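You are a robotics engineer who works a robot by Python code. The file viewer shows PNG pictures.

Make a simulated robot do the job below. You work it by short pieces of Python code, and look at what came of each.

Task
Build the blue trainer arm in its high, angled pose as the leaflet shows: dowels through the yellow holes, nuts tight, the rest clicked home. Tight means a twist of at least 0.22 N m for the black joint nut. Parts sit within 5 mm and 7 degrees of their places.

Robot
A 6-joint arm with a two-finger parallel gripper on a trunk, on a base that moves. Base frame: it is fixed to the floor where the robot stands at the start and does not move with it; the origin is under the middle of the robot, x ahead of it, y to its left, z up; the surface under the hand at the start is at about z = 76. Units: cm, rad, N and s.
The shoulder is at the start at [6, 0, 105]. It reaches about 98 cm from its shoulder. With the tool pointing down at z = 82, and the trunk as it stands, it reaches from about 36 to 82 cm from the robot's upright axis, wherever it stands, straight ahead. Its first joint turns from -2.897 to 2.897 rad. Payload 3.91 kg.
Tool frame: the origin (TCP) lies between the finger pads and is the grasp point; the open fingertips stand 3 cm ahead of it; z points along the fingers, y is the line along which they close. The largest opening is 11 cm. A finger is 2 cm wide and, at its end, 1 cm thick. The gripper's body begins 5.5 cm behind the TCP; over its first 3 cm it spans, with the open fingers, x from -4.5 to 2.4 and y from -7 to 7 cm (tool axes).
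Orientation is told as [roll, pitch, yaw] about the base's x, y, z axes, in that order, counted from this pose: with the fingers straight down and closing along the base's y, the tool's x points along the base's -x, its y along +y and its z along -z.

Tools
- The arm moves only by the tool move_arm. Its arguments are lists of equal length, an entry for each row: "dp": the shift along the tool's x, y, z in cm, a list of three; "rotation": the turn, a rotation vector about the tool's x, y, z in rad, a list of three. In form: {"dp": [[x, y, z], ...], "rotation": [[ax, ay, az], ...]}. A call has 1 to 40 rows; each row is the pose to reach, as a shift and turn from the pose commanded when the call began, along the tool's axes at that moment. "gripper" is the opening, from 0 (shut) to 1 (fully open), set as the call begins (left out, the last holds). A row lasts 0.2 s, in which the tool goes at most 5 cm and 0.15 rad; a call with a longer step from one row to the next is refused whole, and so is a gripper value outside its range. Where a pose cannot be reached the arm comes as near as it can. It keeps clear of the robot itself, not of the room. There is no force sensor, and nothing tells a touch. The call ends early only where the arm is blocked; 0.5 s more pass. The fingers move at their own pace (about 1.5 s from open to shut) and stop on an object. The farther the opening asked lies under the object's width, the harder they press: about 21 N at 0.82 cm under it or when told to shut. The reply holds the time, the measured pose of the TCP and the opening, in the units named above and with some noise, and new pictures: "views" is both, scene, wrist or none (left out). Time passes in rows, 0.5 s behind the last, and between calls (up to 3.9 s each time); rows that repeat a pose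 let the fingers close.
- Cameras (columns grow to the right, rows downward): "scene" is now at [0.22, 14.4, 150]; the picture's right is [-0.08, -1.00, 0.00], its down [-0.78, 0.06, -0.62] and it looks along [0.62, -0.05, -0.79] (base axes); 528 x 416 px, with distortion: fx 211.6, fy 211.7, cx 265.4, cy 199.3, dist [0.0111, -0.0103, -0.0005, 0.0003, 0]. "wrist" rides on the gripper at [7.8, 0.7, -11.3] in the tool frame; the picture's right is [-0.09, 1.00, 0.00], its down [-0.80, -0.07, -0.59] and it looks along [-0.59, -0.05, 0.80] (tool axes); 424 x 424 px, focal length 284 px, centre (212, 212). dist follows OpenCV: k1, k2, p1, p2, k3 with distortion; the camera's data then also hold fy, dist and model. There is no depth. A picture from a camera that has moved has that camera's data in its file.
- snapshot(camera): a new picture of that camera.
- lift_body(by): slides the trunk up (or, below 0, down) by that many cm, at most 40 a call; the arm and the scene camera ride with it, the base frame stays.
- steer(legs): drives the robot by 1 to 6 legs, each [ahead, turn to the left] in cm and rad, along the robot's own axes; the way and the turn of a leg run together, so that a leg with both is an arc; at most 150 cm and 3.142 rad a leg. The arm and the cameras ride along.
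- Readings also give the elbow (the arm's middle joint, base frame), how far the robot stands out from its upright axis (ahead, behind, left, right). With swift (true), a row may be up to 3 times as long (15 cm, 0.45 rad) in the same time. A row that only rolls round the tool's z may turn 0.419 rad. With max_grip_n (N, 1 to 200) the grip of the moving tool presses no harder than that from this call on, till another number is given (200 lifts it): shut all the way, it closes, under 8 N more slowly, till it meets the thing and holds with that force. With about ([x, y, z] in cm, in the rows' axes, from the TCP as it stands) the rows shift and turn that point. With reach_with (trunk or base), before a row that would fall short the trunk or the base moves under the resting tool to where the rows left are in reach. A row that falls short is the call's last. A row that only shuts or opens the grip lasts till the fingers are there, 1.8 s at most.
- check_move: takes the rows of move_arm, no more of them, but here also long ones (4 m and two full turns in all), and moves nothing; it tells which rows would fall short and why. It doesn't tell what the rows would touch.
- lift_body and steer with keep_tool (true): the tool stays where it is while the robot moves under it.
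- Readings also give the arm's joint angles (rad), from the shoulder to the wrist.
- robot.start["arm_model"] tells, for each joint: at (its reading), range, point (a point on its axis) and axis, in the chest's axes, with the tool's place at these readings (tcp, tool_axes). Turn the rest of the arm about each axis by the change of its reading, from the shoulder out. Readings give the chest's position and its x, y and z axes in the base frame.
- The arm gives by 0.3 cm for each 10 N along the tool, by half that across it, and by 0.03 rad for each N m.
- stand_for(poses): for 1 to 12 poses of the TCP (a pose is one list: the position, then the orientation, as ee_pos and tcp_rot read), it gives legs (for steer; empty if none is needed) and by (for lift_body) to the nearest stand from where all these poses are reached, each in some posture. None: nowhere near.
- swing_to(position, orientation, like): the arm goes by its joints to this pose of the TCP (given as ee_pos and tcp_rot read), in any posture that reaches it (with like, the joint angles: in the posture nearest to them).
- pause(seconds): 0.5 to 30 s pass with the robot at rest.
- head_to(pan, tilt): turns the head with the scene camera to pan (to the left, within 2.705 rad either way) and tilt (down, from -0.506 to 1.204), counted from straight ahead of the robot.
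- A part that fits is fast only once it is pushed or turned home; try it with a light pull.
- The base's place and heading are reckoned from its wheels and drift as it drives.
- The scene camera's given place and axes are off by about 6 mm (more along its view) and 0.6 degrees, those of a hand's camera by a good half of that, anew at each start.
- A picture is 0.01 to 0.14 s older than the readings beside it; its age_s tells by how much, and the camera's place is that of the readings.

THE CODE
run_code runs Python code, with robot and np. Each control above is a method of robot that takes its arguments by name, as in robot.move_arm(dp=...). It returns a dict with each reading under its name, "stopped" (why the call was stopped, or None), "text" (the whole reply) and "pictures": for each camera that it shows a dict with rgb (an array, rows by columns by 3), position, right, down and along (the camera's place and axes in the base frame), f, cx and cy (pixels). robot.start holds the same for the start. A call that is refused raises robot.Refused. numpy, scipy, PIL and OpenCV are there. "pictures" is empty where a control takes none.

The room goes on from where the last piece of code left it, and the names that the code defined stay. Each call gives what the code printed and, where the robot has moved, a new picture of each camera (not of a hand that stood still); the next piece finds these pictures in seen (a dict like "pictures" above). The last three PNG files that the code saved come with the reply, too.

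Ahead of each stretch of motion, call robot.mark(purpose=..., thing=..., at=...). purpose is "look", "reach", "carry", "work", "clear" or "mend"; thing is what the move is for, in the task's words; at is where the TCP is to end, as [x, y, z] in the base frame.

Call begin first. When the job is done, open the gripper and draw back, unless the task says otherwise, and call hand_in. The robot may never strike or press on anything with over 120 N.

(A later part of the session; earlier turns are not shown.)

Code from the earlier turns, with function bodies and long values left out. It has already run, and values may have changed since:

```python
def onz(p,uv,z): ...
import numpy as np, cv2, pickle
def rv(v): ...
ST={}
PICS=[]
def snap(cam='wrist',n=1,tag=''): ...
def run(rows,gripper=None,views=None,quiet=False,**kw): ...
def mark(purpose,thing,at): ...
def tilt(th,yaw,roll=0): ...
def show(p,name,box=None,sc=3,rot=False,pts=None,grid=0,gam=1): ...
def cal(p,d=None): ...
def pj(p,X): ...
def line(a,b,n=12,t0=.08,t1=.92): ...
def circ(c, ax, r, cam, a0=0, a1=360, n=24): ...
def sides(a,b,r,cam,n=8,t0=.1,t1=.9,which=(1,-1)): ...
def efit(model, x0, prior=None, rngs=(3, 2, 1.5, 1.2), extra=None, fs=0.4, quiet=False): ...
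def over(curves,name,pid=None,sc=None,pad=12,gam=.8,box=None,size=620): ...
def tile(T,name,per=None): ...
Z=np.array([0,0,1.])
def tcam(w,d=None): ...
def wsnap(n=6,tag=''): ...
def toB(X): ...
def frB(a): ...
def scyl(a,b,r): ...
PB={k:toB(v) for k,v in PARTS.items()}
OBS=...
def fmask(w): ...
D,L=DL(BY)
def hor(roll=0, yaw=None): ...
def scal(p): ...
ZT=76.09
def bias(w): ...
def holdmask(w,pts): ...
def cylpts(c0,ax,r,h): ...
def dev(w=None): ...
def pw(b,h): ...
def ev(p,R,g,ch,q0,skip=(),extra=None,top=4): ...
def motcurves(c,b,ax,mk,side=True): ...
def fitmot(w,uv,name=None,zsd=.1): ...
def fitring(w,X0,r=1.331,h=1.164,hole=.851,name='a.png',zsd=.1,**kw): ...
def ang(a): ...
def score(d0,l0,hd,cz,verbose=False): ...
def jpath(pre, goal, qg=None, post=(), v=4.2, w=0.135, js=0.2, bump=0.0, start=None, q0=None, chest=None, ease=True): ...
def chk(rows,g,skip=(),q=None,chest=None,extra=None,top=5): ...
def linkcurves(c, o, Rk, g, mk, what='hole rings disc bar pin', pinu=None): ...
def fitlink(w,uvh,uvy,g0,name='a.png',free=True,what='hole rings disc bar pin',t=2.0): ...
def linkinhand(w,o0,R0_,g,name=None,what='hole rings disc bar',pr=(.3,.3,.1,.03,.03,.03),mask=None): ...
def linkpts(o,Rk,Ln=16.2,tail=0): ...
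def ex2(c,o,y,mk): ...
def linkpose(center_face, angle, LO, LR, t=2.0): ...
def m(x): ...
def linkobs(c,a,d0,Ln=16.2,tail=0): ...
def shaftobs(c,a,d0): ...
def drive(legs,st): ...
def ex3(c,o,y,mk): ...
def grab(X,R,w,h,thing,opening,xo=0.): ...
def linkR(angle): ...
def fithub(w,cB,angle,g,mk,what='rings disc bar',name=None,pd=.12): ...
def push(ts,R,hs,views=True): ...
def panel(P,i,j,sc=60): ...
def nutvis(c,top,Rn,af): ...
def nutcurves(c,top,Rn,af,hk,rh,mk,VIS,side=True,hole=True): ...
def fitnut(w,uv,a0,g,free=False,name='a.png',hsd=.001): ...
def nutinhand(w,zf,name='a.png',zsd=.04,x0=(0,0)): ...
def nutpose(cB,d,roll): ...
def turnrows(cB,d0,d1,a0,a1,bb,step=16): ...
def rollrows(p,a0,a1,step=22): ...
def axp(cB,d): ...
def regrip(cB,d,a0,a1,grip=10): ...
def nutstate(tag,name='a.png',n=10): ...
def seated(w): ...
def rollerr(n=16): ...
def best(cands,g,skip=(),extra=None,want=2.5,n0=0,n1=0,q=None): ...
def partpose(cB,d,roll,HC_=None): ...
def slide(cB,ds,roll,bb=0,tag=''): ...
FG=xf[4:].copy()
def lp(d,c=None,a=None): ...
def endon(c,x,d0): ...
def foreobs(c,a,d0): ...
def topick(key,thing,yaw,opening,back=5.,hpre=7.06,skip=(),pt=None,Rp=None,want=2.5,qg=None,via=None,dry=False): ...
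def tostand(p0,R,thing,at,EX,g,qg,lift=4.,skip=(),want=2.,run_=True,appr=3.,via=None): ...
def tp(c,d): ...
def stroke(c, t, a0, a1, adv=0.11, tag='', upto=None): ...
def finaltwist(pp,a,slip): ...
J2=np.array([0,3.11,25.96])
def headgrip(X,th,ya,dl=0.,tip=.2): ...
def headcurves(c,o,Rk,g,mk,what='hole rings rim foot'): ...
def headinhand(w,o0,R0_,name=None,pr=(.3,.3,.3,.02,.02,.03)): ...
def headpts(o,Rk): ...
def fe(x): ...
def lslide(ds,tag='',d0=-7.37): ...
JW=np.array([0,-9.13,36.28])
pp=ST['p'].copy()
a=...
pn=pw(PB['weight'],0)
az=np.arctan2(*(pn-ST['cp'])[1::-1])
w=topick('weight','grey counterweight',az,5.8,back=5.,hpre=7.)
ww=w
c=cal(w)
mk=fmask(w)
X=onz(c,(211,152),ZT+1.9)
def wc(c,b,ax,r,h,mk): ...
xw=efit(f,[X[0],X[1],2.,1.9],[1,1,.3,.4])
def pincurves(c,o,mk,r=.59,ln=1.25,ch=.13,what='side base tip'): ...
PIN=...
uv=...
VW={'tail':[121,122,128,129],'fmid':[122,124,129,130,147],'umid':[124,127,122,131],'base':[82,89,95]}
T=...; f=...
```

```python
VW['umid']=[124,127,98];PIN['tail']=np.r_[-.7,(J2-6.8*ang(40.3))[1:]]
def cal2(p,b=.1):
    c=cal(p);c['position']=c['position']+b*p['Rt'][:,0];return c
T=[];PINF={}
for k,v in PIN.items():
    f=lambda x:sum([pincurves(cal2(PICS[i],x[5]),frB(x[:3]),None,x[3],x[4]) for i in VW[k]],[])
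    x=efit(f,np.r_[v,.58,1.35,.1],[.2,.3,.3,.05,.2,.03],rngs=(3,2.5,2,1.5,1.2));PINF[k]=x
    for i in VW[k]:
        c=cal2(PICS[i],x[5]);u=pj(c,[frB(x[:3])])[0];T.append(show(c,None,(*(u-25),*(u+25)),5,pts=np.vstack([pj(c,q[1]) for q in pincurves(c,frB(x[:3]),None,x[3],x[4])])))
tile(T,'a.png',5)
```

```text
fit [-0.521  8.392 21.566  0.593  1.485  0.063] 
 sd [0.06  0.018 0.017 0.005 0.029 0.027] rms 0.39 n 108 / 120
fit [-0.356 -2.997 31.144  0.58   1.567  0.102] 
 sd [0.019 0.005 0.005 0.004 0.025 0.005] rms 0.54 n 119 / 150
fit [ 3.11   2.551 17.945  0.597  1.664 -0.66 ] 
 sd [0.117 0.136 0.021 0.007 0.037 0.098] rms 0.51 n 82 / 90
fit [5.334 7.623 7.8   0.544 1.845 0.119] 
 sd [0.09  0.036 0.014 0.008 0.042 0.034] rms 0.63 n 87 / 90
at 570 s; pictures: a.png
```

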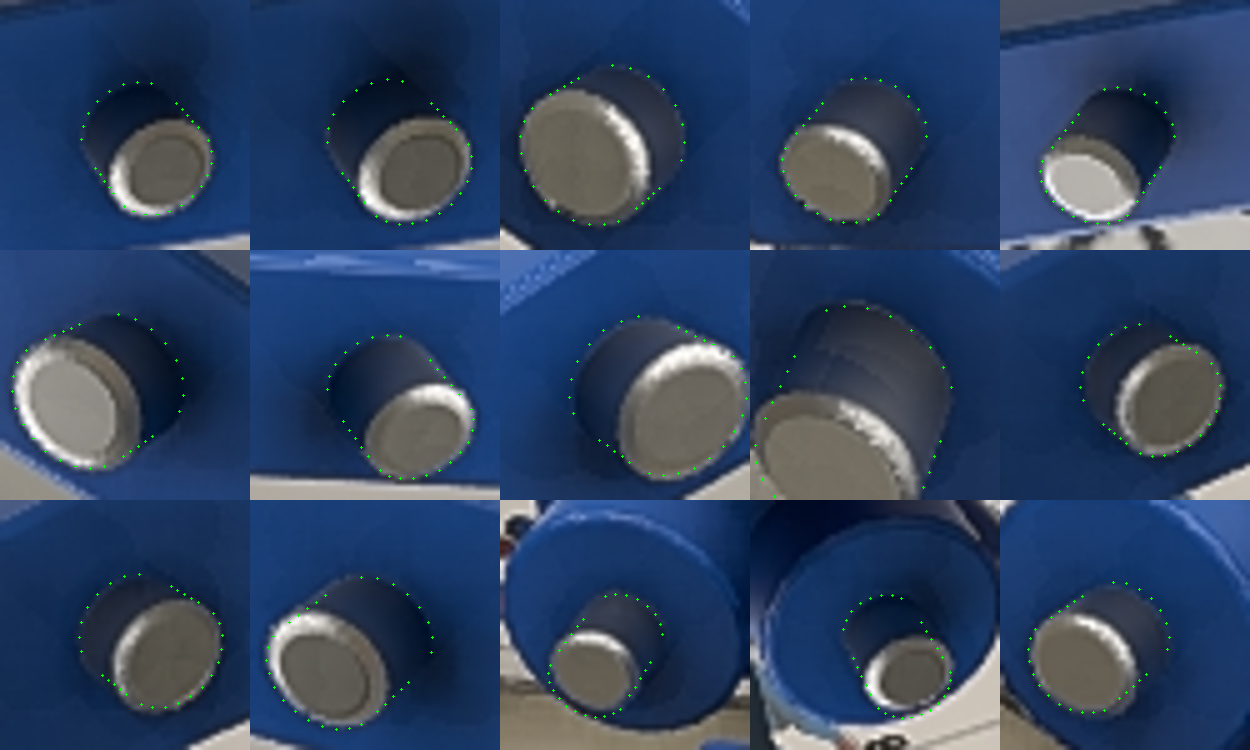

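```python
WR,WH=1.99,1.87
w2,c0=grab(np.r_[xw[:2],ZT],ST['R'].copy(),ww,3.3,'grey counterweight',5.4);print(c0)
def winhand(w,c0,name=None,zsd=.02):
    c=tcam(w);mk=fmask(w);f=lambda x:wc(c,x[:3],rv([x[4],x[3],0])@-Z,WR,WH,mk)
    x=efit(f,np.r_[c0,0,0],[.3,.3,zsd,.01,.005])
    if name:over(f(x),name)
    return x[:3]
HC=winhand(w2,c0,'b.png');HC[2]=c0[2];HC[1]=0;assert 3.8<ST['gap']<4.1
OBS.pop('weight');PT_=np.array([-.55,8.39,21.55])
p0,R=partpose(PT_,-5.2,-30)
w=tostand(p0,R,'grey counterweight',partpose(PT_,-.55,-30)[0],np.c_[cylpts(HC,-Z,2.,1.87),np.zeros(48)],3.95,[.9,0,2.1,1.9,1.1,1.4],want=2.3)
winhand(w,HC,zsd=.1)
hm=holdmask(w,cylpts(HC,-Z,2.,1.87));c=cal(w)
f=lambda x:pincurves(c,frB(x[:3]),hm,.59,1.5)
over(f(PT_),'a.png',pad=40,size=900)
x=fithub(w,[-.7,*J2[1:]],40.3,FG,hm,what='rings disc bar',pd=.1)
```

```text
t 572.3 tcp [67.07 34.41 79.39] err(tool) [-0.031  0.021  0.014] rerr [-0.003  0.003  0.003] gap 3.9 q [-0.129  0.623  1.264  0.002  1.257  0.01 ]
gap 3.9 bias [ 0.023  0.019 -0.05 ]
[0.05  0.02  3.264]
fit [ 0.024  0.002  3.203 -0.021  0.001] 
 sd [0.017 0.01  0.03  0.005 0.005] rms 0.32 n 39 / 54
cand 0 rows 31 [(2.6, 'link2', 'house', 13), (3.1, 'nut2*', 'part', 28), (3.4, 'link2*', 'part', 28)]
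t 579.0 tcp [54.9  -3.06 98.87] err(tool) [ 0.055 -0.098 -0.008] rerr [ 0.002 -0.002 -0.003] gap 3.9 q [ 0.876 -0.065  2.271  2.035  1.025  1.325]
bias B [ 0.004 -0.007  0.022] [ 0.002 -0.002 -0.002]
fit [ 0.034  0.001  3.228 -0.018  0.004] 
 sd [0.018 0.01  0.033 0.006 0.006] rms 0.32 n 35 / 54
fit [-0.674  3.116 25.969  0.005  0.001  0.002] 
 sd [0.047 0.034 0.03  0.014 0.014 0.016] rms 0.2 n 27 / 150
at 579 s; pictures: scene, wrist, b.png, a.png
```

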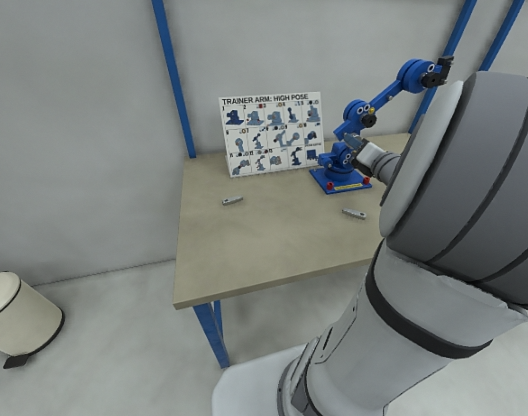

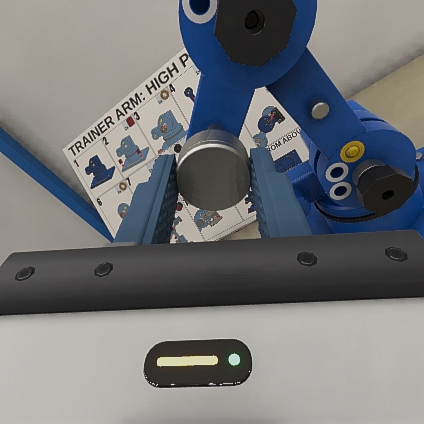

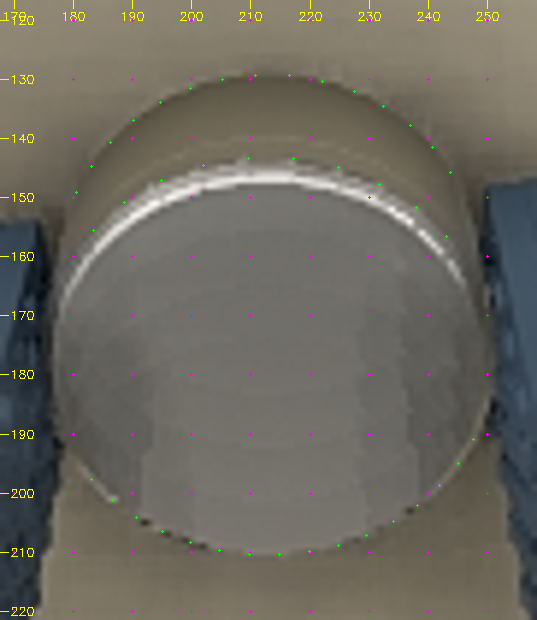

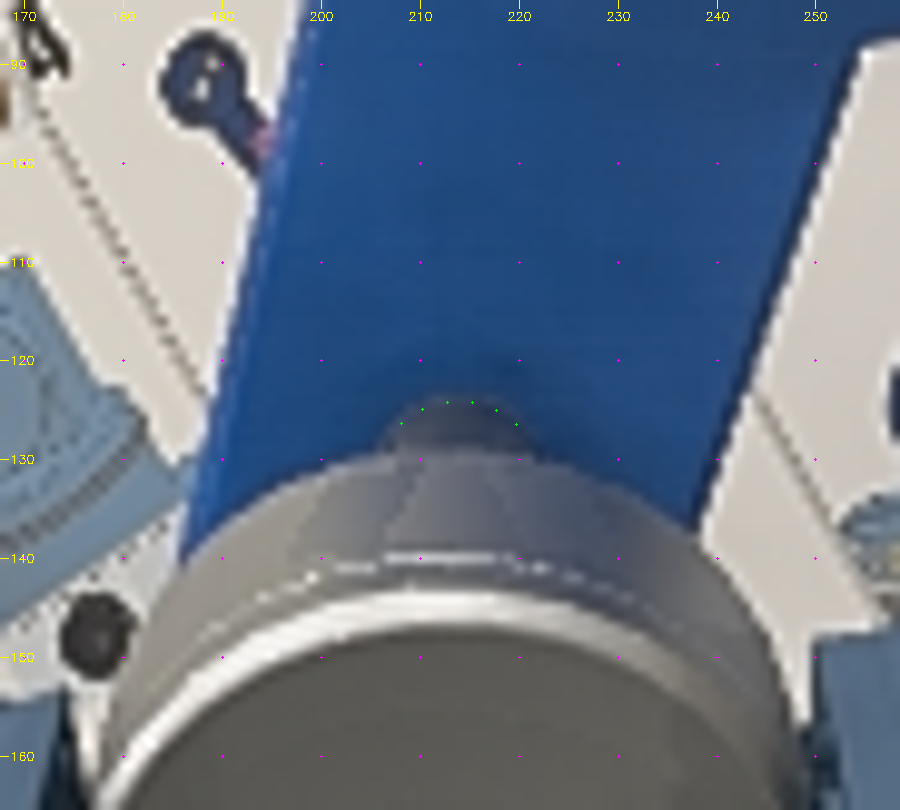

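```python
bb=0*Z
w=slide(PT_,[-4.6,-3.8,-3.,-2.4,-2.0,-1.7,-1.4,-1.15],-30,bb);winhand(w,HC,zsd=.2)
if dev(w)[2]>-.2:
    w=slide(PT_,[-.85,-.55,-.3,-.1],-30,bb,'weight press');winhand(w,HC,zsd=.2)
show(w,'a.png',(130,70,300,240),5,gam=.7)
```

```text
give [-0.024  0.102  0.077] rot [ 0.002 -0.001 -0.003] face [-1.073  8.322 21.479] gap 3.9
fit [ 0.045  0.008  3.189 -0.021  0.001] 
 sd [0.019 0.01  0.043 0.006 0.005] rms 0.29 n 29 / 54
give [ 0.08  -0.01  -0.634] rot [-0.001 -0.    -0.003] face [-0.734  8.356 21.623] gap 3.9
fit [ 0.055  0.011  3.164 -0.019  0.002] 
 sd [0.021 0.011 0.047 0.006 0.005] rms 0.41 n 29 / 54
at 582 s; pictures: scene, wrist, a.png
```

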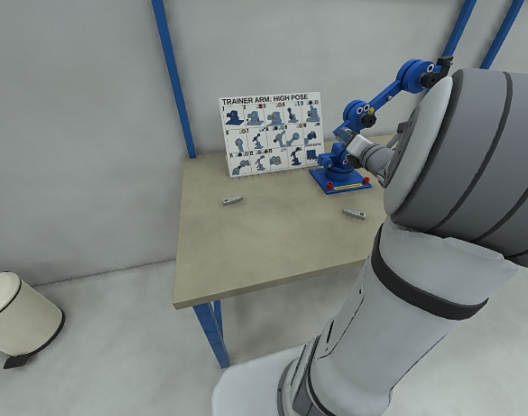

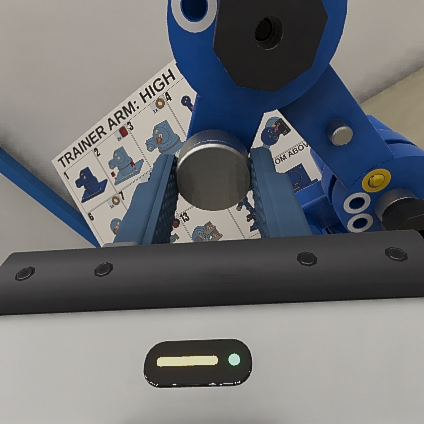

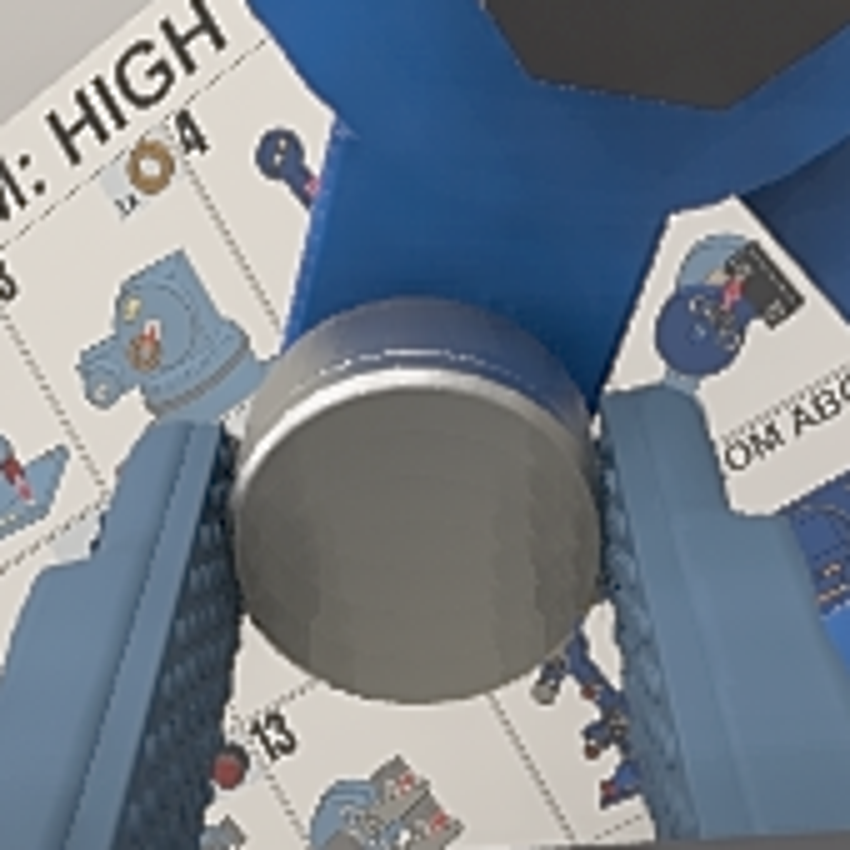

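```python
mark('work','grey counterweight',ST['p']-.8*D)
w=slide(PT_,[-.45,-.75,-.92],-30,bb,'weight pull');winhand(w,HC,zsd=.2)
```

```text
give [0.063 0.    0.174] rot [ 0.    -0.    -0.003] face [-0.746  8.359 21.605] gap 3.9
fit [ 0.062  0.021  3.132 -0.019  0.004] 
 sd [0.023 0.012 0.055 0.007 0.006] rms 0.4 n 28 / 54
at 583 s; pictures: scene, wrist
```

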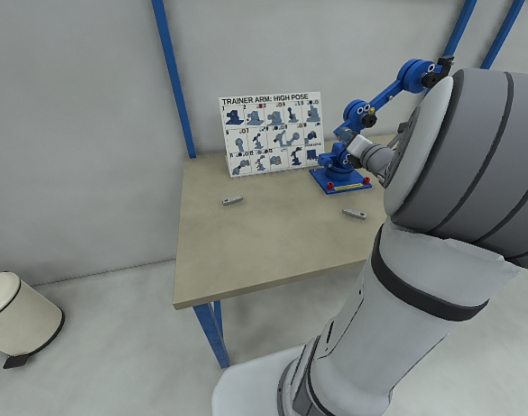

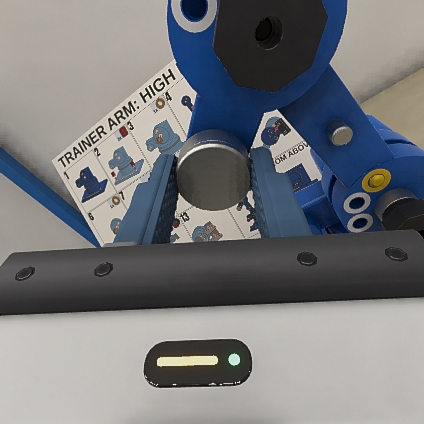

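```python
w=slide(PT_,[-1.02],-30,bb,'weight pull2');winhand(w,HC,zsd=.2)
```

```text
give [ 0.055 -0.003  0.249] rot [ 0.    -0.    -0.003] face [-0.771  8.367 21.6  ] gap 3.9
fit [ 0.064  0.016  3.118 -0.023  0.002] 
 sd [0.025 0.011 0.061 0.007 0.005] rms 0.38 n 26 / 54
at 583 s; pictures: scene, wrist
```

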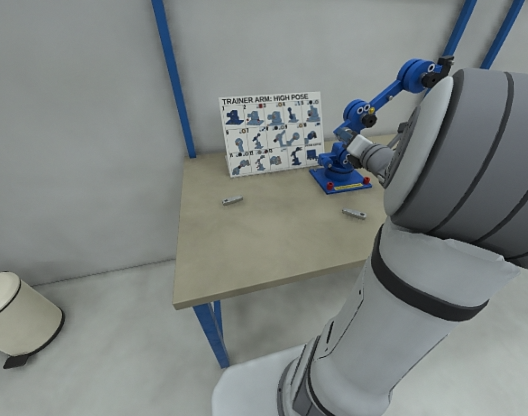

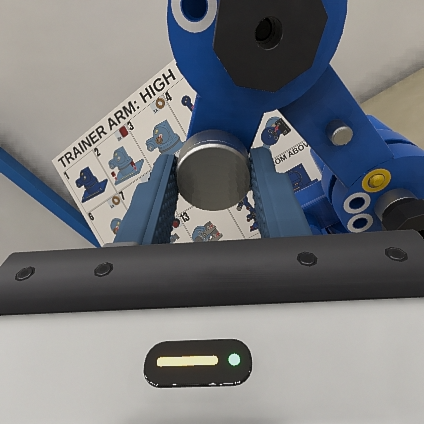

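```python
for p in PICS[:78]:
    if p['cam']=='wrist' and 'P' in p:
        print(p['id'],p['tag'],'gap',p['gap'],'P',p['P'].round(2),'give',(p['cR'].T@(p['P']-p['cp'])).round(2),'zdir',p['Rt'][:,2].round(2))
```

```text
7 redR pre gap 4.92 P [ 43.97 -31.16  83.78] give [-0.03  0.03 -0.12] zdir [ 0.58  0.21 -0.79]
8 redR held gap 2.11 P [ 46.25 -30.81  79.27] give [-0.01 -0.04  0.06] zdir [ 0.58  0.21 -0.79]
9 base from right gap 2.11 P [ 59.12 -23.83  92.48] give [-0.18  0.11  0.04] zdir [ 0.52  0.32 -0.79]
10 above pinR gap 2.11 P [ 66.07 -17.03  82.7 ] give [-0.02 -0.03  0.01] zdir [ 0.56  0.25 -0.79]
11 on pinR gap 2.11 P [ 66.1  -16.86  81.19] give [-0.03  0.01  0.06] zdir [ 0.56  0.25 -0.79]
12 press pinR gap 2.11 P [ 66.13 -16.98  80.45] give [-0.33 -0.11 -0.35] zdir [ 0.57  0.25 -0.78]
13 pull pinR gap 2.19 P [ 66.06 -16.93  81.09] give [ 0.02 -0.03  0.02] zdir [ 0.56  0.25 -0.79]
14 press2 pinR gap 2.1 P [ 66.06 -16.93  80.47] give [-0.43 -0.03 -0.55] zdir [ 0.57  0.26 -0.78]
15 pull2 pinR gap 2.19 P [ 66.07 -17.04  80.97] give [-0.01 -0.11  0.02] zdir [ 0.56  0.25 -0.79]
16 free on pinR gap 2.78 P [ 66.05 -16.98  81.09] give [-0.09 -0.05 -0.07] zdir [ 0.56  0.25 -0.79]
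17 clear gap 2.08 P [ 65.54 -17.04  85.13] give [0.01 0.01 0.05] zdir [ 0.56  0.25 -0.79]
18 press3 gap 2.08 P [ 66.1  -16.97  80.98] give [-0.27 -0.06 -0.43] zdir [ 0.56  0.26 -0.79]
19 pull3 gap 2.16 P [ 66.11 -16.98  81.18] give [-0.09 -0.07  0.02] zdir [ 0.56  0.25 -0.79]
20 near seat gap 2.11 P [ 66.15 -17.02  81.08] give [-0.05 -0.12  0.1 ] zdir [ 0.56  0.25 -0.79]
21 press4 gap 2.11 P [ 66.1  -17.03  80.89] give [-0.19 -0.1  -0.25] zdir [ 0.57  0.25 -0.79]
22 pull4 gap 2.17 P [ 66.08 -16.94  81.2 ] give [-0.04 -0.02  0.07] zdir [ 0.56  0.25 -0.79]
23 press5 gap 2.09 P [ 66.03 -16.9   80.85] give [-0.51 -0.02 -1.03] zdir [ 0.57  0.25 -0.78]
24  gap 2.17 P [ 66.   -16.94  80.83] give [ 0.02 -0.04  0.02] zdir [ 0.56  0.25 -0.79]
25  gap 2.18 P [ 66.07 -16.95  80.9 ] give [-0.03 -0.08  0.06] zdir [ 0.56  0.25 -0.79]
26  gap 2.18 P [ 66.06 -16.93  80.97] give [-0.02 -0.05  0.06] zdir [ 0.56  0.25 -0.79]
27  gap 2.1 P [ 66.03 -16.97  80.81] give [-0.12 -0.08 -0.13] zdir [ 0.57  0.25 -0.79]
28  gap 2.13 P [ 66.08 -16.92  80.9 ] give [-0.09 -0.05  0.01] zdir [ 0.57  0.25 -0.79]
29  gap 2.14 P [ 66.08 -16.92  80.9 ] give [-0.05 -0.05  0.06] zdir [ 0.57  0.25 -0.79]
30  gap 2.14 P [ 66.01 -16.96  80.95] give [ 0.03 -0.06  0.03] zdir [ 0.56  0.25 -0.79]
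31  gap 2.14 P [ 66.05 -16.96  81.27] give [-0.04 -0.07  0.02] zdir [ 0.56  0.25 -0.79]
32 base front gap 3.66 P [ 55.06 -11.93  90.93] give [-0.04  0.06  0.1 ] zdir [ 0.41  0.1  -0.91]
34 redL pre gap 4.57 P [28.97 35.63 84.13] give [ 0.04 -0.04  0.13] zdir [ 0.29  0.41 -0.87]
35 redL held gap 2.04 P [30.52 37.92 79.7 ] give [ 0.   -0.04  0.14] zdir [ 0.29  0.41 -0.87]
36 above pinL gap 2.04 P [63.   -1.57 83.14] give [ 0.01 -0.09  0.12] zdir [ 0.5  -0.05 -0.86]
37  gap 2.04 P [63.12 -1.54 80.81] give [-0.12 -0.03 -0.1 ] zdir [ 0.5  -0.05 -0.86]
38  gap 0.01 P [63.26 -1.51 82.41] give [-0.18  0.01 -0.58] zdir [ 0.51 -0.05 -0.86]
39  gap 2.12 P [63.07 -1.51 81.5 ] give [-0.06 -0.    0.06] zdir [ 0.5  -0.05 -0.86]
40 washA pre gap 4.67 P [ 49.51 -15.12  82.63] give [-0.03  0.03  0.05] zdir [-0.  0. -1.]
41 washA held gap 2.87 P [ 49.71 -15.13  79.16] give [-0.15  0.1   0.03] zdir [-0.  0. -1.]
42 washA preins gap 2.86 P [ 58.2  -10.64  87.53] give [ 0.02 -0.02  0.08] zdir [ 0.98  0.22 -0.  ]
43  gap 2.86 P [64.12 -9.39 87.41] give [-0.03  0.01  0.04] zdir [ 0.98  0.22 -0.  ]
44  gap 2.86 P [67.1  -8.76 87.47] give [ 0.03  0.06 -0.26] zdir [ 0.98  0.22 -0.  ]
45  gap 2.93 P [66.72 -8.83 87.41] give [-0.03  0.04  0.06] zdir [ 0.97  0.22 -0.  ]
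46  gap 2.82 P [67.06 -8.72 87.47] give [ 0.03  0.01 -0.04] zdir [ 0.97  0.22 -0.  ]
47 washer on gap 3.94 P [ 58.21 -10.78  87.43] give [-0.01  0.06  0.08] zdir [ 0.97  0.22 -0.  ]
48 resync gap 3.94 P [ 65.56 -11.46 100.99] give [0.02 0.   0.06] zdir [ 0.42  0.05 -0.9 ]
50  gap 3.94 P [ 65.53 -11.46 100.89] give [0.07 0.   0.07] zdir [ 0.42  0.05 -0.9 ]
51 motC pre gap 4.63 P [98.35 -9.31 84.18] give [0.06 0.07 0.05] zdir [ 0.35  0.34 -0.87]
52 motC held gap 2.88 P [100.17  -7.78  79.86] give [ 0.08 -0.06  0.03] zdir [ 0.35  0.34 -0.87]
53  gap 2.88 P [ 57.77 -35.78  80.32] give [ 0.03 -0.07 -0.06] zdir [ 0.48  0.06 -0.88]
54 ringC pre gap 4.31 P [101.89 -13.94  82.44] give [ 0.16 -0.03  0.01] zdir [ 0.43  0.09 -0.9 ]
55 ringC held gap 2.58 P [103.33 -13.56  79.43] give [ 0.02  0.05 -0.05] zdir [ 0.43  0.09 -0.9 ]
56  gap 2.58 P [ 66.46 -27.85  79.76] give [ 0.11 -0.08  0.02] zdir [ 0.44 -0.01 -0.9 ]
57 link pre gap 5.78 P [ 92.31 -19.56  85.32] give [-0.04 -0.04 -0.08] zdir [-0.  0. -1.]
58 link held gap 3.56 P [ 92.41 -19.72  79.18] give [ 0.01 -0.14 -0.02] zdir [-0. -0. -1.]
59 resync gap 0.01 P [ 21.27  59.76 101.35] give [-0.02 -0.02  0.  ] zdir [-0. -0. -1.]
61 resync gap 0.01 P [ 59.17 -11.2  106.36] give [ 0.02  0.01 -0.05] zdir [-0. -0. -1.]
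62 resync gap 0.01 P [ 59.15 -11.2  106.31] give [ 0.03 -0.   -0.04] zdir [ 0. -0. -1.]
63 link pre2 gap 5.75 P [ 86.94 -24.44  84.15] give [-0.07 -0.06 -0.01] zdir [-0. -0. -1.]
64 link held2 gap 3.55 P [ 86.93 -24.19  79.11] give [ 0.   -0.04  0.03] zdir [ 0. -0. -1.]
65 link lifted gap 3.55 P [ 86.95 -24.17  80.6 ] give [ 0.02 -0.02  0.04] zdir [ 0. -0. -1.]
66  gap 3.55 P [ 71.2  -27.12  92.37] give [ 0.02 -0.02 -0.13] zdir [ 0. -0. -1.]
67 link standoff gap 3.55 P [59.9  -8.65 96.15] give [0.01 0.04 0.01] zdir [0.97 0.23 0.01]
68  gap 3.55 P [64.17 -7.67 96.11] give [ 0.06  0.03 -0.  ] zdir [0.97 0.23 0.01]
69  gap 3.55 P [65.9  -7.29 96.19] give [-0.02  0.01 -0.18] zdir [0.97 0.22 0.  ]
70 resync gap 5.13 P [47.31 -2.25 99.25] give [-0.05  0.02  0.03] zdir [ 0.19 -0.07 -0.98]
71 ringC pre gap 4.15 P [ 67.27 -28.41  82.65] give [ 0.   -0.    0.02] zdir [-0. -0. -1.]
72 spacer held gap 2.56 P [ 67.3  -28.3   79.17] give [-0.03 -0.01  0.01] zdir [-0.  0. -1.]
73 spacer1 standoff gap 2.56 P [ 58.   -11.05  87.45] give [-0.07  0.02  0.01] zdir [0.98 0.22 0.  ]
74  gap 2.56 P [64.1  -9.62 87.51] give [-0.04  0.01 -0.64] zdir [0.98 0.22 0.  ]
76  gap 2.56 P [64.1  -9.62 87.51] give [-0.04  0.01 -0.64] zdir [0.98 0.22 0.  ]
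77 sp1 released gap 5.53 P [64.09 -9.62 87.5 ] give [-0.05  0.01 -0.05] zdir [0.98 0.22 0.  ]
at 583 s; pictures: none, as the robot has not moved
```

```python
mark('clear','grey counterweight',ST['p']-5*D)
p,R=partpose(PT_,-.72,-30);run([(p,R)],quiet=True);run([(p,R)],gripper=5.4/11,quiet=True)
w=wsnap(8,'weight released');x=winhand(w,HC,'b.png',zsd=.2)
OBS['weightm']=scyl([-2.65,*PT_[1:]],[-.7,*PT_[1:]],2.)
s=scal(snap('scene',6))
for k,uv in(('motA',(413,218)),('motB',(408.7,196)),('motC',(430,192))):print(k,PB[k])
pn=pw(PB['motA'],0);az=np.arctan2(*(pn-ST['cp'])[1::-1])
w=topick('motA','motor',az,5.4,back=4.5,hpre=8.2,want=2.2)
uv=pj(cal(w),[pw(PB['motA'],3.6)])[0];print(uv,az)
show(w,'a.png',(uv[0]-60,uv[1]-60,uv[0]+60,uv[1]+60),6,gam=.7,grid=10)
```

```text
fit [ 0.093  0.016  3.102 -0.022  0.003] 
 sd [0.018 0.01  0.043 0.006 0.005] rms 0.45 n 37 / 54
motA [-21.555  -8.879   3.184]
motB [-12.281 -15.392   3.184]
motC [-12.  -24.5   0. ]
cand 0 rows 26 [(5.1, 'table*', 'tip', 22), (5.1, 'weightm*', 'tip', 0), (5.3, 'nut2*', 'tip', 0)]
t 589.9 tcp [ 45.93 -22.77  84.28] err(tool) [0.084 0.046 0.01 ] rerr [ 0.003  0.001 -0.003] gap 5.38 q [ 0.983  0.302  1.637 -0.002  1.203 -0.089]
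[212.696 154.036] -0.6618327745316464
at 590 s; pictures: scene, wrist, b.png, a.png
```

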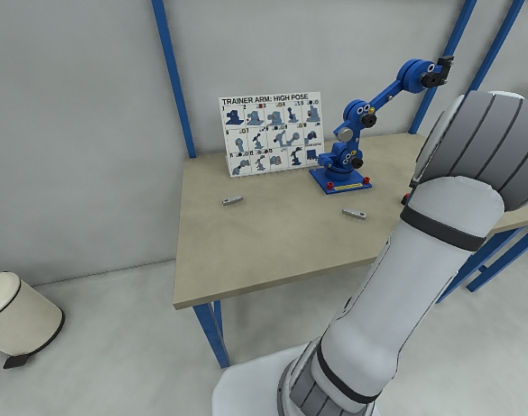

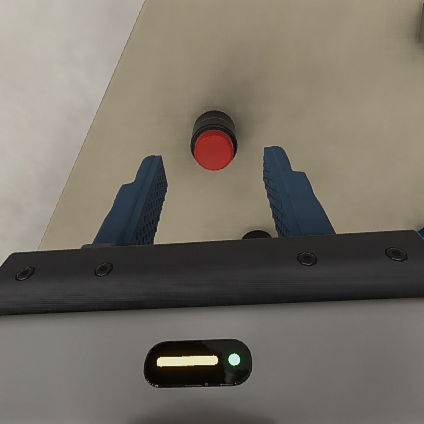

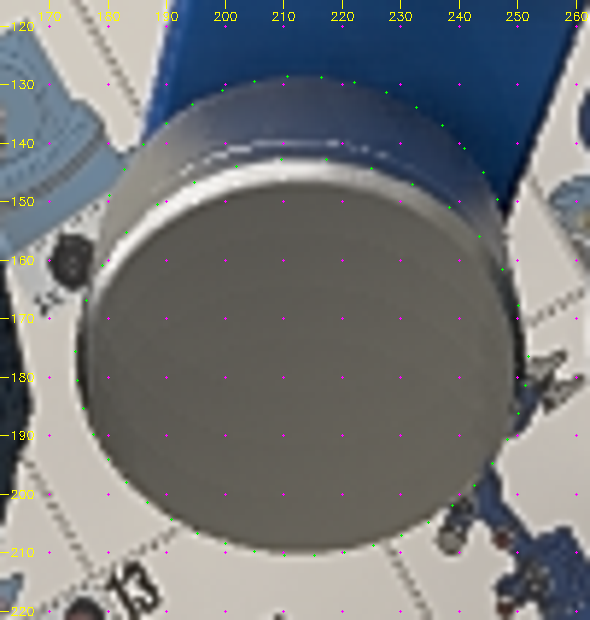

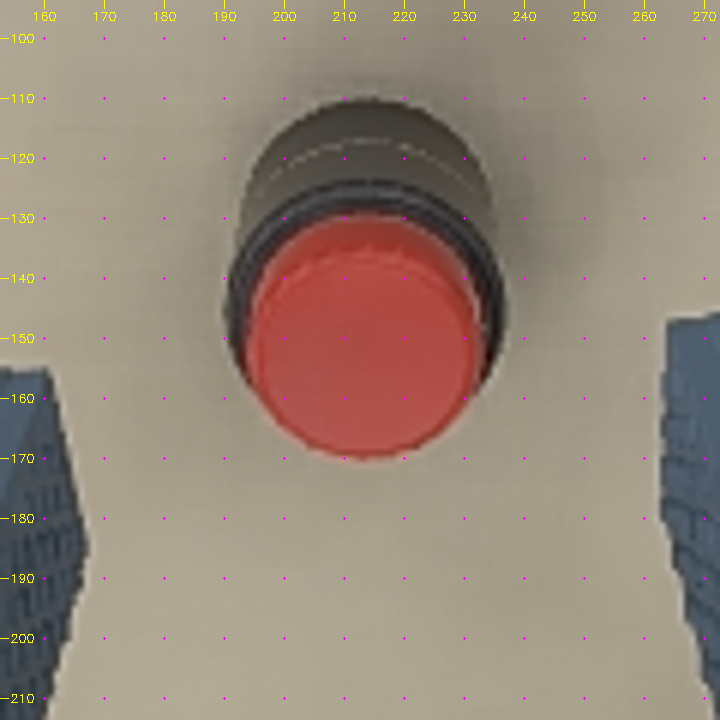

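```python
def motinhand(w,c0,name=None,zsd=.02):
    c=tcam(w);mk=fmask(w);f=lambda x:motcurves(c,x[:3],rv([x[4],x[3],0])@-Z,mk,side=False)
    x=efit(f,np.r_[c0,0,0],[.3,.3,zsd,.01,.01])
    if name:over(f(x),name)
    return x
def getmotor(w,uv,key):
    xm=fitmot(w,uv,'c.png',zsd=.02);print(toB(xm));assert np.sqrt((efit.r[:-3]**2).mean())<.6
    w2,c0=grab(xm,ST['R'].copy(),w,3.7,'motor',4.6);print(c0);x=motinhand(w2,c0,'b.png');assert 2.75<ST['gap']<3.0
    OBS.pop(key);return np.array([x[0],x[1],c0[2]]),x
HC,xm=getmotor(w,(213.5,153),'motA')
PB_=np.array([5.1,7.5,7.8]);RB=15
MP=lambda:np.c_[cylpts(HC,-Z,1.48,3.6),np.zeros(48)]
ev(*partpose(PB_,5.1,RB),4.4,None,[.8,.3,2.2,2.2,1.2,.3],top=8)
p0,R=partpose(PB_,0.,RB)
w=tostand(p0,R,'motor',partpose(PB_,5.1,RB)[0],MP(),2.9,[.8,.3,2.2,2.2,1.2,.3],want=2.3,appr=4)
motinhand(w,HC,zsd=.1)
hm=holdmask(w,cylpts(HC,-Z,1.48,3.6));c=cal(w)
over(pincurves(c,frB(PB_),hm,.59,1.5),'a.png',pad=50,size=900)
```

```text
fit [ 45.954 -22.804  76.098] 
 sd [0.009 0.009 0.02 ] rms 0.25 n 41 / 42
[-21.557  -8.823  -1.146]
t 592.5 tcp [ 46.1  -22.86  79.76] err(tool) [-0.12   0.079  0.039] rerr [ 0.004  0.001 -0.003] gap 2.91 q [ 0.983  0.34   1.71  -0.002  1.091 -0.089]
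gap 2.91 bias [ 0.078 -0.01   0.016]
[0.096 0.002 3.724]
fit [ 0.025  0.008  3.721  0.005 -0.004] 
 sd [0.011 0.012 0.02  0.006 0.005] rms 0.14 n 26 / 28
  q [0.71 0.35 2.2  2.35 1.13 0.14] err 0.0 [(0.1, 'link1*', 'finger', 0), (0.6, 'boss*', 'tip', 0), (1.1, 'disc*', 'tip', 0), (1.5, 'mpin*', 'tip', 0), (1.6, 'turret*', 'tip', 0), (2.0, 'nut1*', 'finger', 0), (2.1, 'bracket*', 'tip', 0), (2.4, 'tower*', 'tip', 0)]
cand 1 rows 21 [(2.5, 'table', 'body', 15), (2.8, 'jawA', 'body', 17), (3.1, 'nut1*', 'finger', 18)]
t 597.2 tcp [59.94 -2.9  84.92] err(tool) [-0.094 -0.026  0.203] rerr [ 0.005 -0.002  0.   ] gap 2.91 q [0.794 0.286 2.318 2.274 1.199 0.138]
bias B [ 0.1    0.012 -0.079] [ 0.006 -0.002 -0.001]
fit [ 0.08   0.025  3.641  0.004 -0.003] 
 sd [0.025 0.015 0.065 0.01  0.006] rms 0.33 n 26 / 28
at 597 s; pictures: scene, wrist, c.png, b.png, a.png
```

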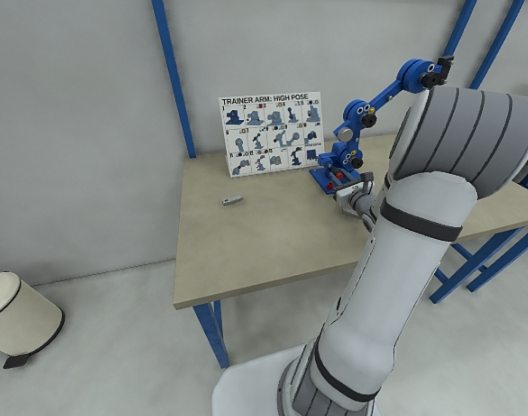

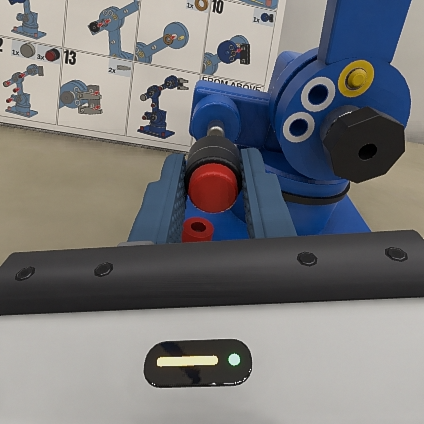

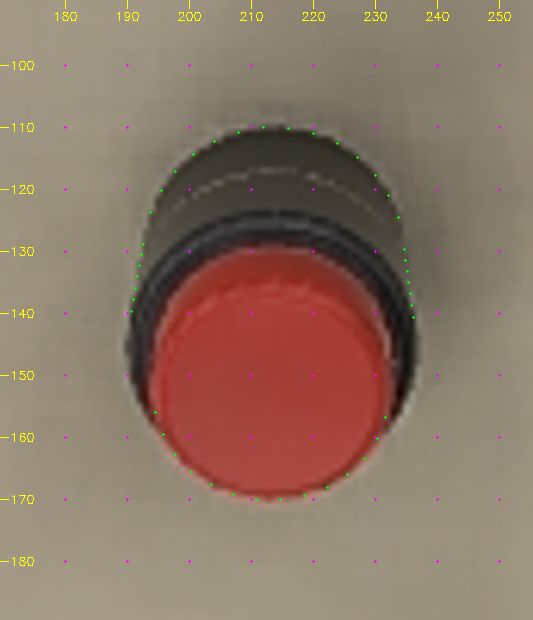

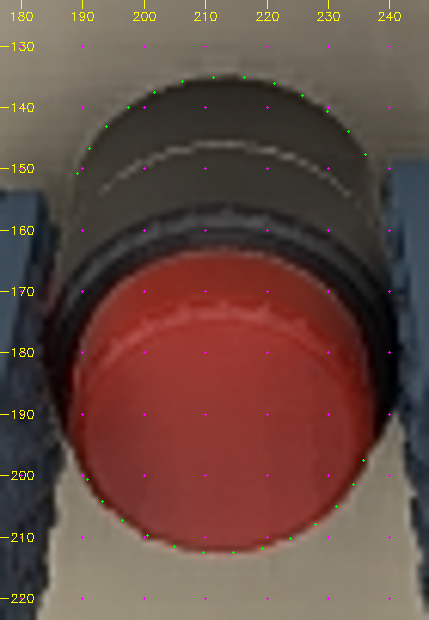

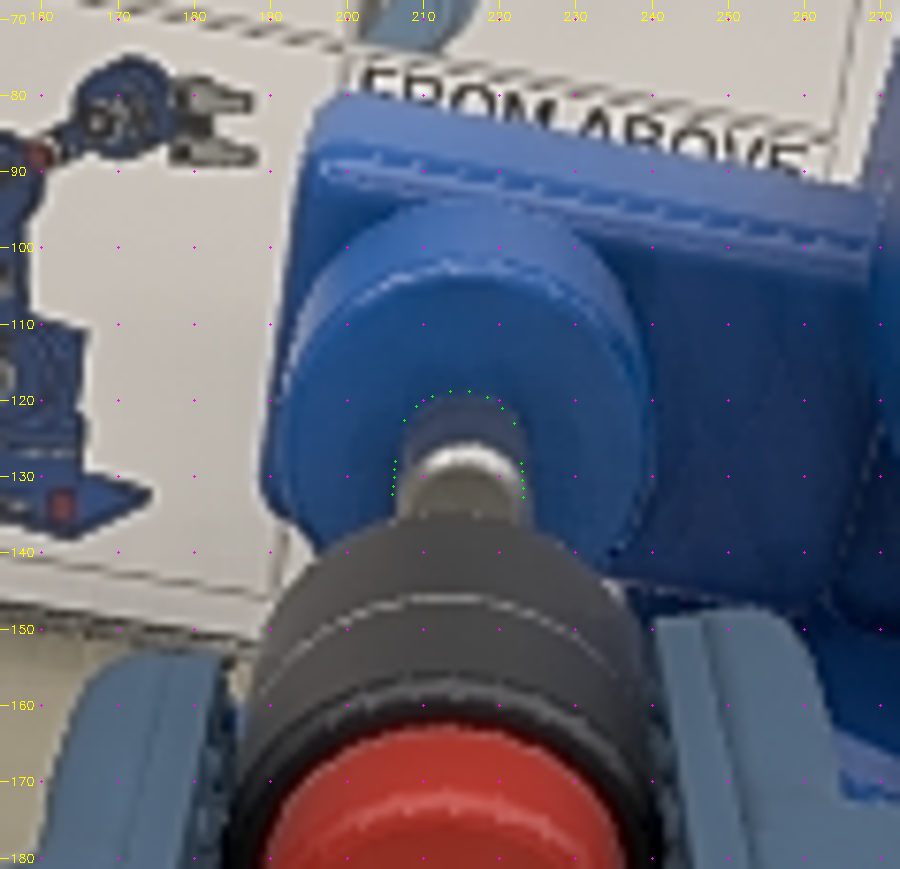

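```python
f=lambda x:pincurves(c,frB(x[:3]),hm,.58,1.5)+[(c,circ(frB(x[:3])+.05*D,D,x[3],c,-100,100,24),'rgb',hm)]
x=efit(f,np.r_[PB_,2.0],[.05,.3,.3,.2],rngs=(2.5,2,1.5,1.2));over(f(x),'b.png',size=600)
assert np.linalg.norm(x[1:3]-PB_[1:])<.3
PB_=x[:3].copy();bb=-.6*bias(w);bb-=D*(bb@D);HC=np.array([.04,.012,3.72])
def clickfit(P,roll,bb,d0,thing,inh,press=.55,pull=.24,ln=1.5):
    ds=[d for d in P[0]+np.array([-4.4,-3.6,-2.8,-2.2,-1.8,-1.5,-1.2,-.9,-.65]) if d>d0+.3]
    w=slide(P,ds,roll,bb);inh(w)
    if dev(w)[2]<-.22:print('resists early');return w
    w=slide(P,P[0]+np.array([-.35,-.05,.25,press-.1]),roll,bb,thing+' press');inh(w);dc=toB(w['P']+w['Rt']@HC)[0]
    mark('work',thing,partpose(P,dc,roll)[0])
    w=slide(P,[dc+.25,dc-.05,dc-pull],roll,bb,thing+' pull');inh(w);w['dc']=dc;return w
w=clickfit(PB_,RB,bb,0.,'motor',lambda w:motinhand(w,HC,zsd=.2))
show(w,'a.png',(130,70,300,240),5,gam=.7)
```

```text
fit [5.097 7.468 7.776 1.864] 
 sd [0.05  0.009 0.021 0.012] rms 0.52 n 36 / 54
give [-0.005 -0.029  0.062] rot [ 0.004  0.    -0.001] face [4.51  7.503 7.809] gap 2.88
fit [ 0.031  0.008  3.635  0.002 -0.   ] 
 sd [0.023 0.012 0.063 0.01  0.005] rms 0.14 n 26 / 28
give [-0.01   0.011 -0.694] rot [ 0.003 -0.001 -0.002] face [4.853 7.457 7.811] gap 2.87
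fit [ 0.428  0.045  3.139  0.005 -0.005] 
 sd [0.028 0.018 0.075 0.012 0.007] rms 0.34 n 23 / 28
give [-0.02  -0.012  0.274] rot [ 0.004  0.    -0.002] face [4.888 7.482 7.798] gap 2.87
fit [ 0.432  0.046  3.129  0.005 -0.003] 
 sd [0.027 0.017 0.074 0.012 0.007] rms 0.32 n 23 / 28
at 601 s; pictures: scene, wrist, b.png, a.png
```

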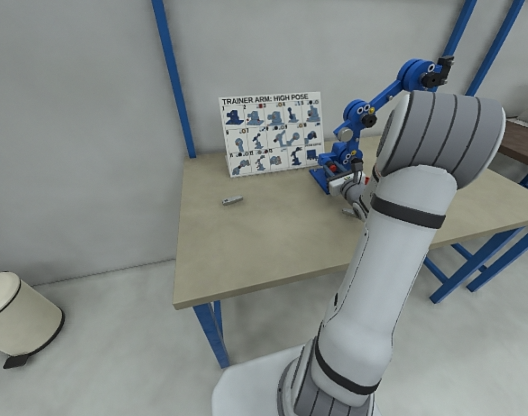

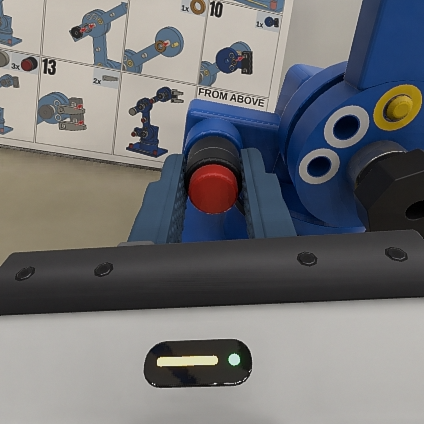

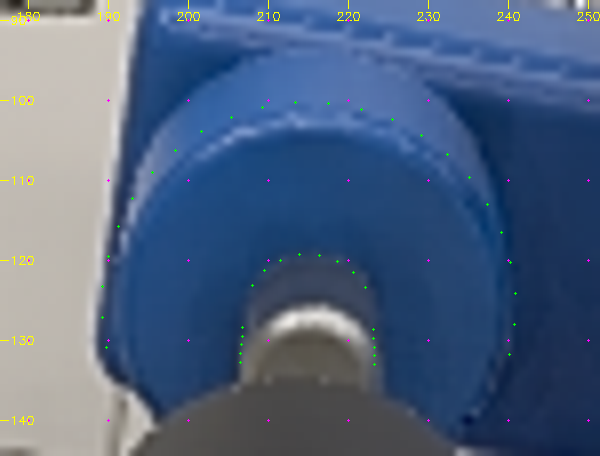

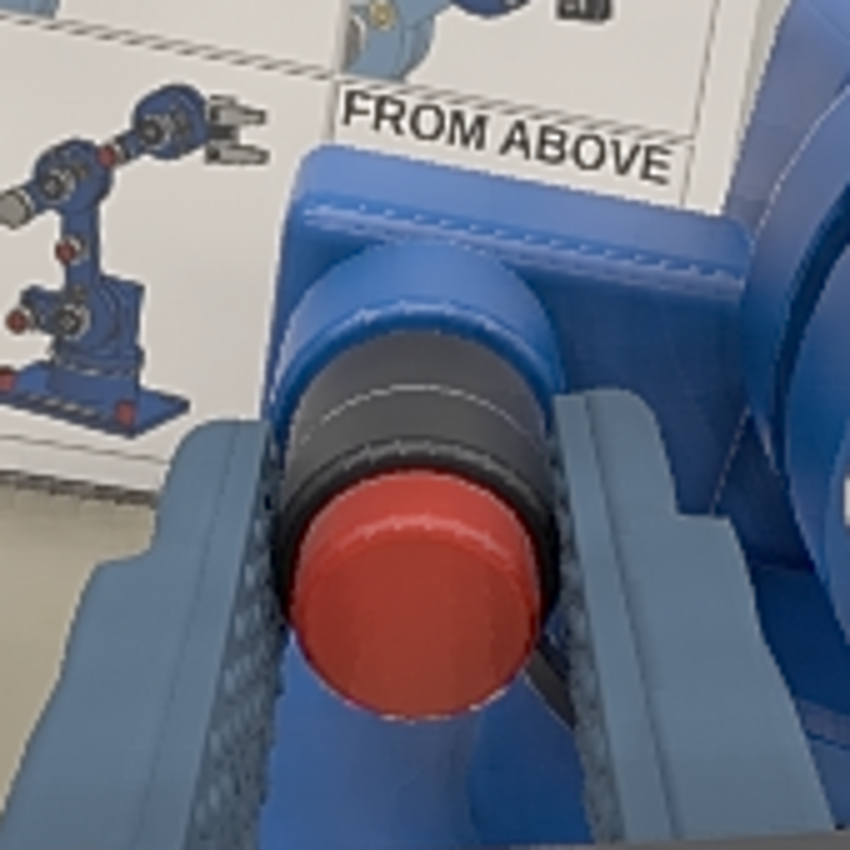

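```python
def letgo(P,roll,bb,dc,thing,opening,back=5):
    mark('clear',thing,ST['p']-back*D);p,R=partpose(P,dc+.02,roll)
    run([(p+bb,R)],quiet=True);run([(p+bb,R)],gripper=opening/11,quiet=True);return wsnap(6,thing+' released')
w=letgo(PB_,RB,bb,4.87,'motor',3.7);show(w,'b.png',(150,100,280,230),4,gam=.7)
OBS['mot1']=scyl([1.3,*PB_[1:]],[4.9,*PB_[1:]],1.48)
pn=pw(PB['motB'],0);az=np.arctan2(*(pn-ST['cp'])[1::-1])
rows=topick('motB','motor',az,3.9,back=7.5,hpre=8.2,want=2.2,dry=True);chk(rows,3.9,top=7)
```

```text
cand 1 rows 22 [(2.5, 'nut3', 'arm', 17), (2.6, 'table', 'body', 0), (3.1, 'jawA', 'body', 0)]
n 22 err 0.0 q [ 0.92  0.58  1.2  -0.    1.36 -0.07] step [0.1  0.04 0.07 0.17 0.04 0.02] marg 0.21 2 minJ6 1.14 
    [(0.5, 'mot1*', 'tip', 0), (1.1, 'link1*', 'tip', 0), (1.6, 'motB*', 'tip', 21), (1.8, 'mpin*', 'tip', 0), (2.2, 'nut1*', 'finger', 0), (2.4, 'turret*', 'tip', 0), (2.5, 'boss*', 'tip', 0)]
at 602 s; pictures: scene, wrist, b.png
```

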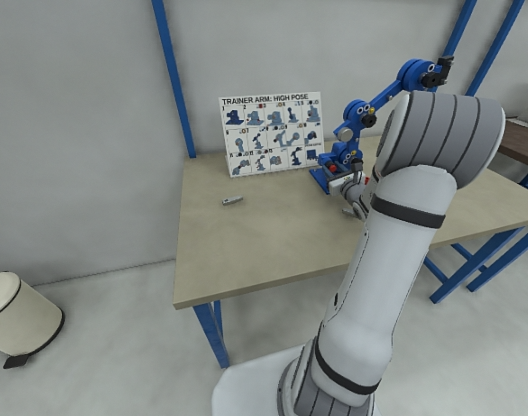

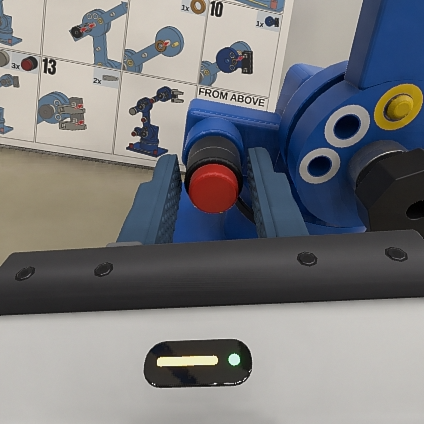

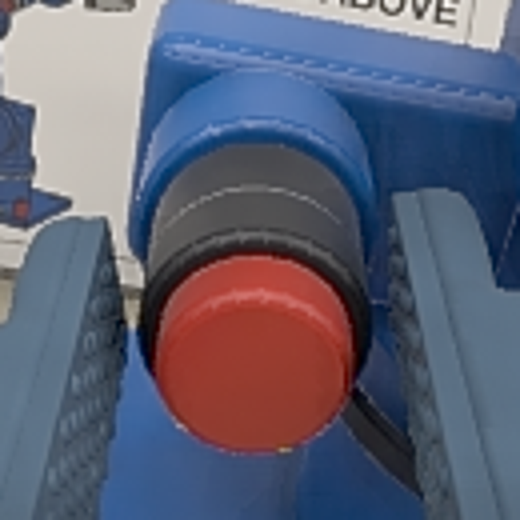

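```python
ev(pw(PB['motB'],3.7),tilt(0,az),4.6,None,[.92,.6,1.2,0,1.3,0],skip=('motB','table'))
mark('reach','motor',rows[-1][0]);run(rows);w=wsnap(8,'motB pre')
uv=pj(cal(w),[pw(PB['motB'],3.6)])[0];print(uv)
show(w,'a.png',(uv[0]-60,uv[1]-60,uv[0]+60,uv[1]+60),5,gam=.7,grid=10)
```

```text
q [ 0.92  0.6   1.29 -0.    1.25 -0.07] err 0.0 [(4.7, 'motC*', 'finger', 0), (5.6, 'motC', 'body', 0), (7.1, 'headm', 'arm', 0), (7.2, 'nut3', 'arm', 0)]
t 607.1 tcp [ 56.53 -27.03  84.24] err(tool) [0.012 0.154 0.05 ] rerr [ 0.005  0.002 -0.001] gap 3.65 q [ 0.916  0.585  1.197 -0.005  1.361 -0.07 ]
[212.404 153.778]
at 607 s; pictures: scene, wrist, a.png
```

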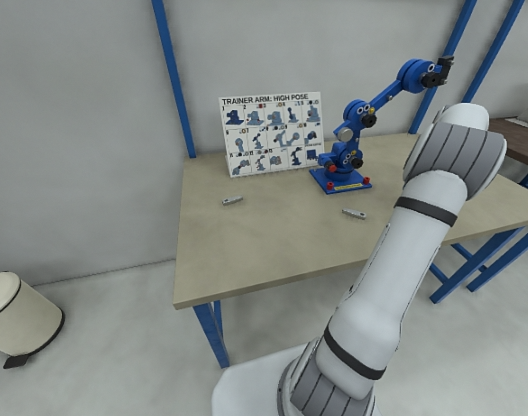

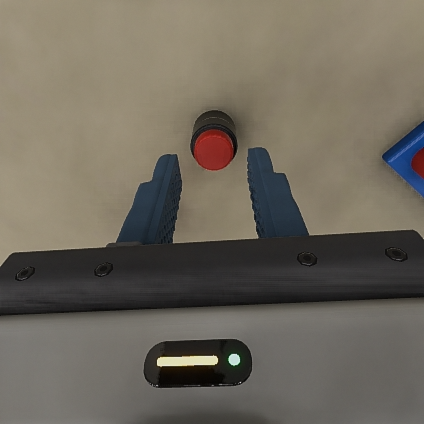

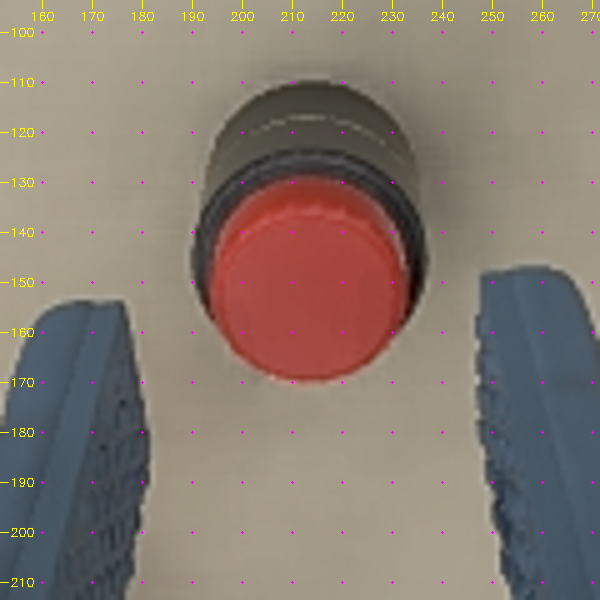

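```python
HC,xm=getmotor(w,(213.5,153),'motB')
PU=np.array([2.15,1.56,18.15]);RU=5
ev(*partpose(PU,2.15,RU),4.2,None,[.8,.2,2.2,2.2,1.2,.5],top=6)
p0,R=partpose(PU,-3.,RU)
w=tostand(p0,R,'motor',partpose(PU,2.15,RU)[0],MP(),2.9,[.8,.2,2.2,2.2,1.2,.5],want=2.3,appr=4.5,lift=2.5)
motinhand(w,HC,zsd=.1)
hm=holdmask(w,cylpts(HC,-Z,1.48,3.6));c=cal(w)
RkU=linkR(np.radians(101));
f=lambda x:pincurves(c,frB(x[:3]),hm,.58,1.5)+[(c,circ(frB(x[:3])-1.37*D,D,.58,c,-70,70,10),'lum',hm)]+[(c,line(frB(x[:3])+s_*1.78*RkU[:,1]+.2*D-1*RkU[:,0],frB(x[:3])+s_*1.78*RkU[:,1]+.2*D+3*RkU[:,0],10),'blue',hm) for s_ in(1,-1)]
x=efit(f,PU,[.04,.3,.3],rngs=(2.5,2,1.5,1.2));over(f(x),'a.png',size=800,pad=20)
```

```text
fit [ 56.449 -27.096  76.106] 
 sd [0.01  0.01  0.025] rms 0.28 n 42 / 42
[-12.268 -15.326  -1.138]
t 609.5 tcp [ 56.39 -27.18  79.73] err(tool) [ 0.004 -0.051  0.089] rerr [ 0.003 -0.003  0.   ] gap 2.86 q [ 0.92   0.6    1.292  0.     1.246 -0.073]
gap 2.86 bias [-0.023 -0.052 -0.05 ]
[0.03  0.109 3.678]
fit [ 0.04   0.005  3.678  0.001 -0.001] 
 sd [0.011 0.011 0.019 0.005 0.005] rms 0.14 n 26 / 28
  q [0.86 0.2  2.05 2.08 1.03 0.65] err 0.0 [(0.7, 'link1*', 'tip', 0), (2.0, 'weightm*', 'finger', 0), (2.1, 'link2*', 'finger', 0), (4.0, 'dowel*', 'tip', 0), (4.4, 'weightm', 'body', 0), (4.6, 'nut2', 'body', 0)]
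cand 0 rows 22 [(3.2, 'weightm*', 'tip', 19), (3.4, 'table*', 'part', 0), (3.5, 'link2*', 'part', 19)]
t 614.4 tcp [58.1  -9.3  95.34] err(tool) [-0.005 -0.105 -0.051] rerr [-0.001 -0.003 -0.003] gap 2.86 q [0.951 0.134 2.147 2.011 1.107 0.667]
bias B [0.018 0.031 0.019] [ 0.001 -0.003 -0.003]
fit [ 0.061  0.008  3.662  0.    -0.   ] 
 sd [0.023 0.014 0.055 0.009 0.005] rms 0.22 n 25 / 28
fit [ 2.233  1.512 18.163] 
 sd [0.072 0.006 0.027] rms 0.28 n 45 / 60
at 614 s; pictures: scene, wrist, c.png, b.png, a.png
```

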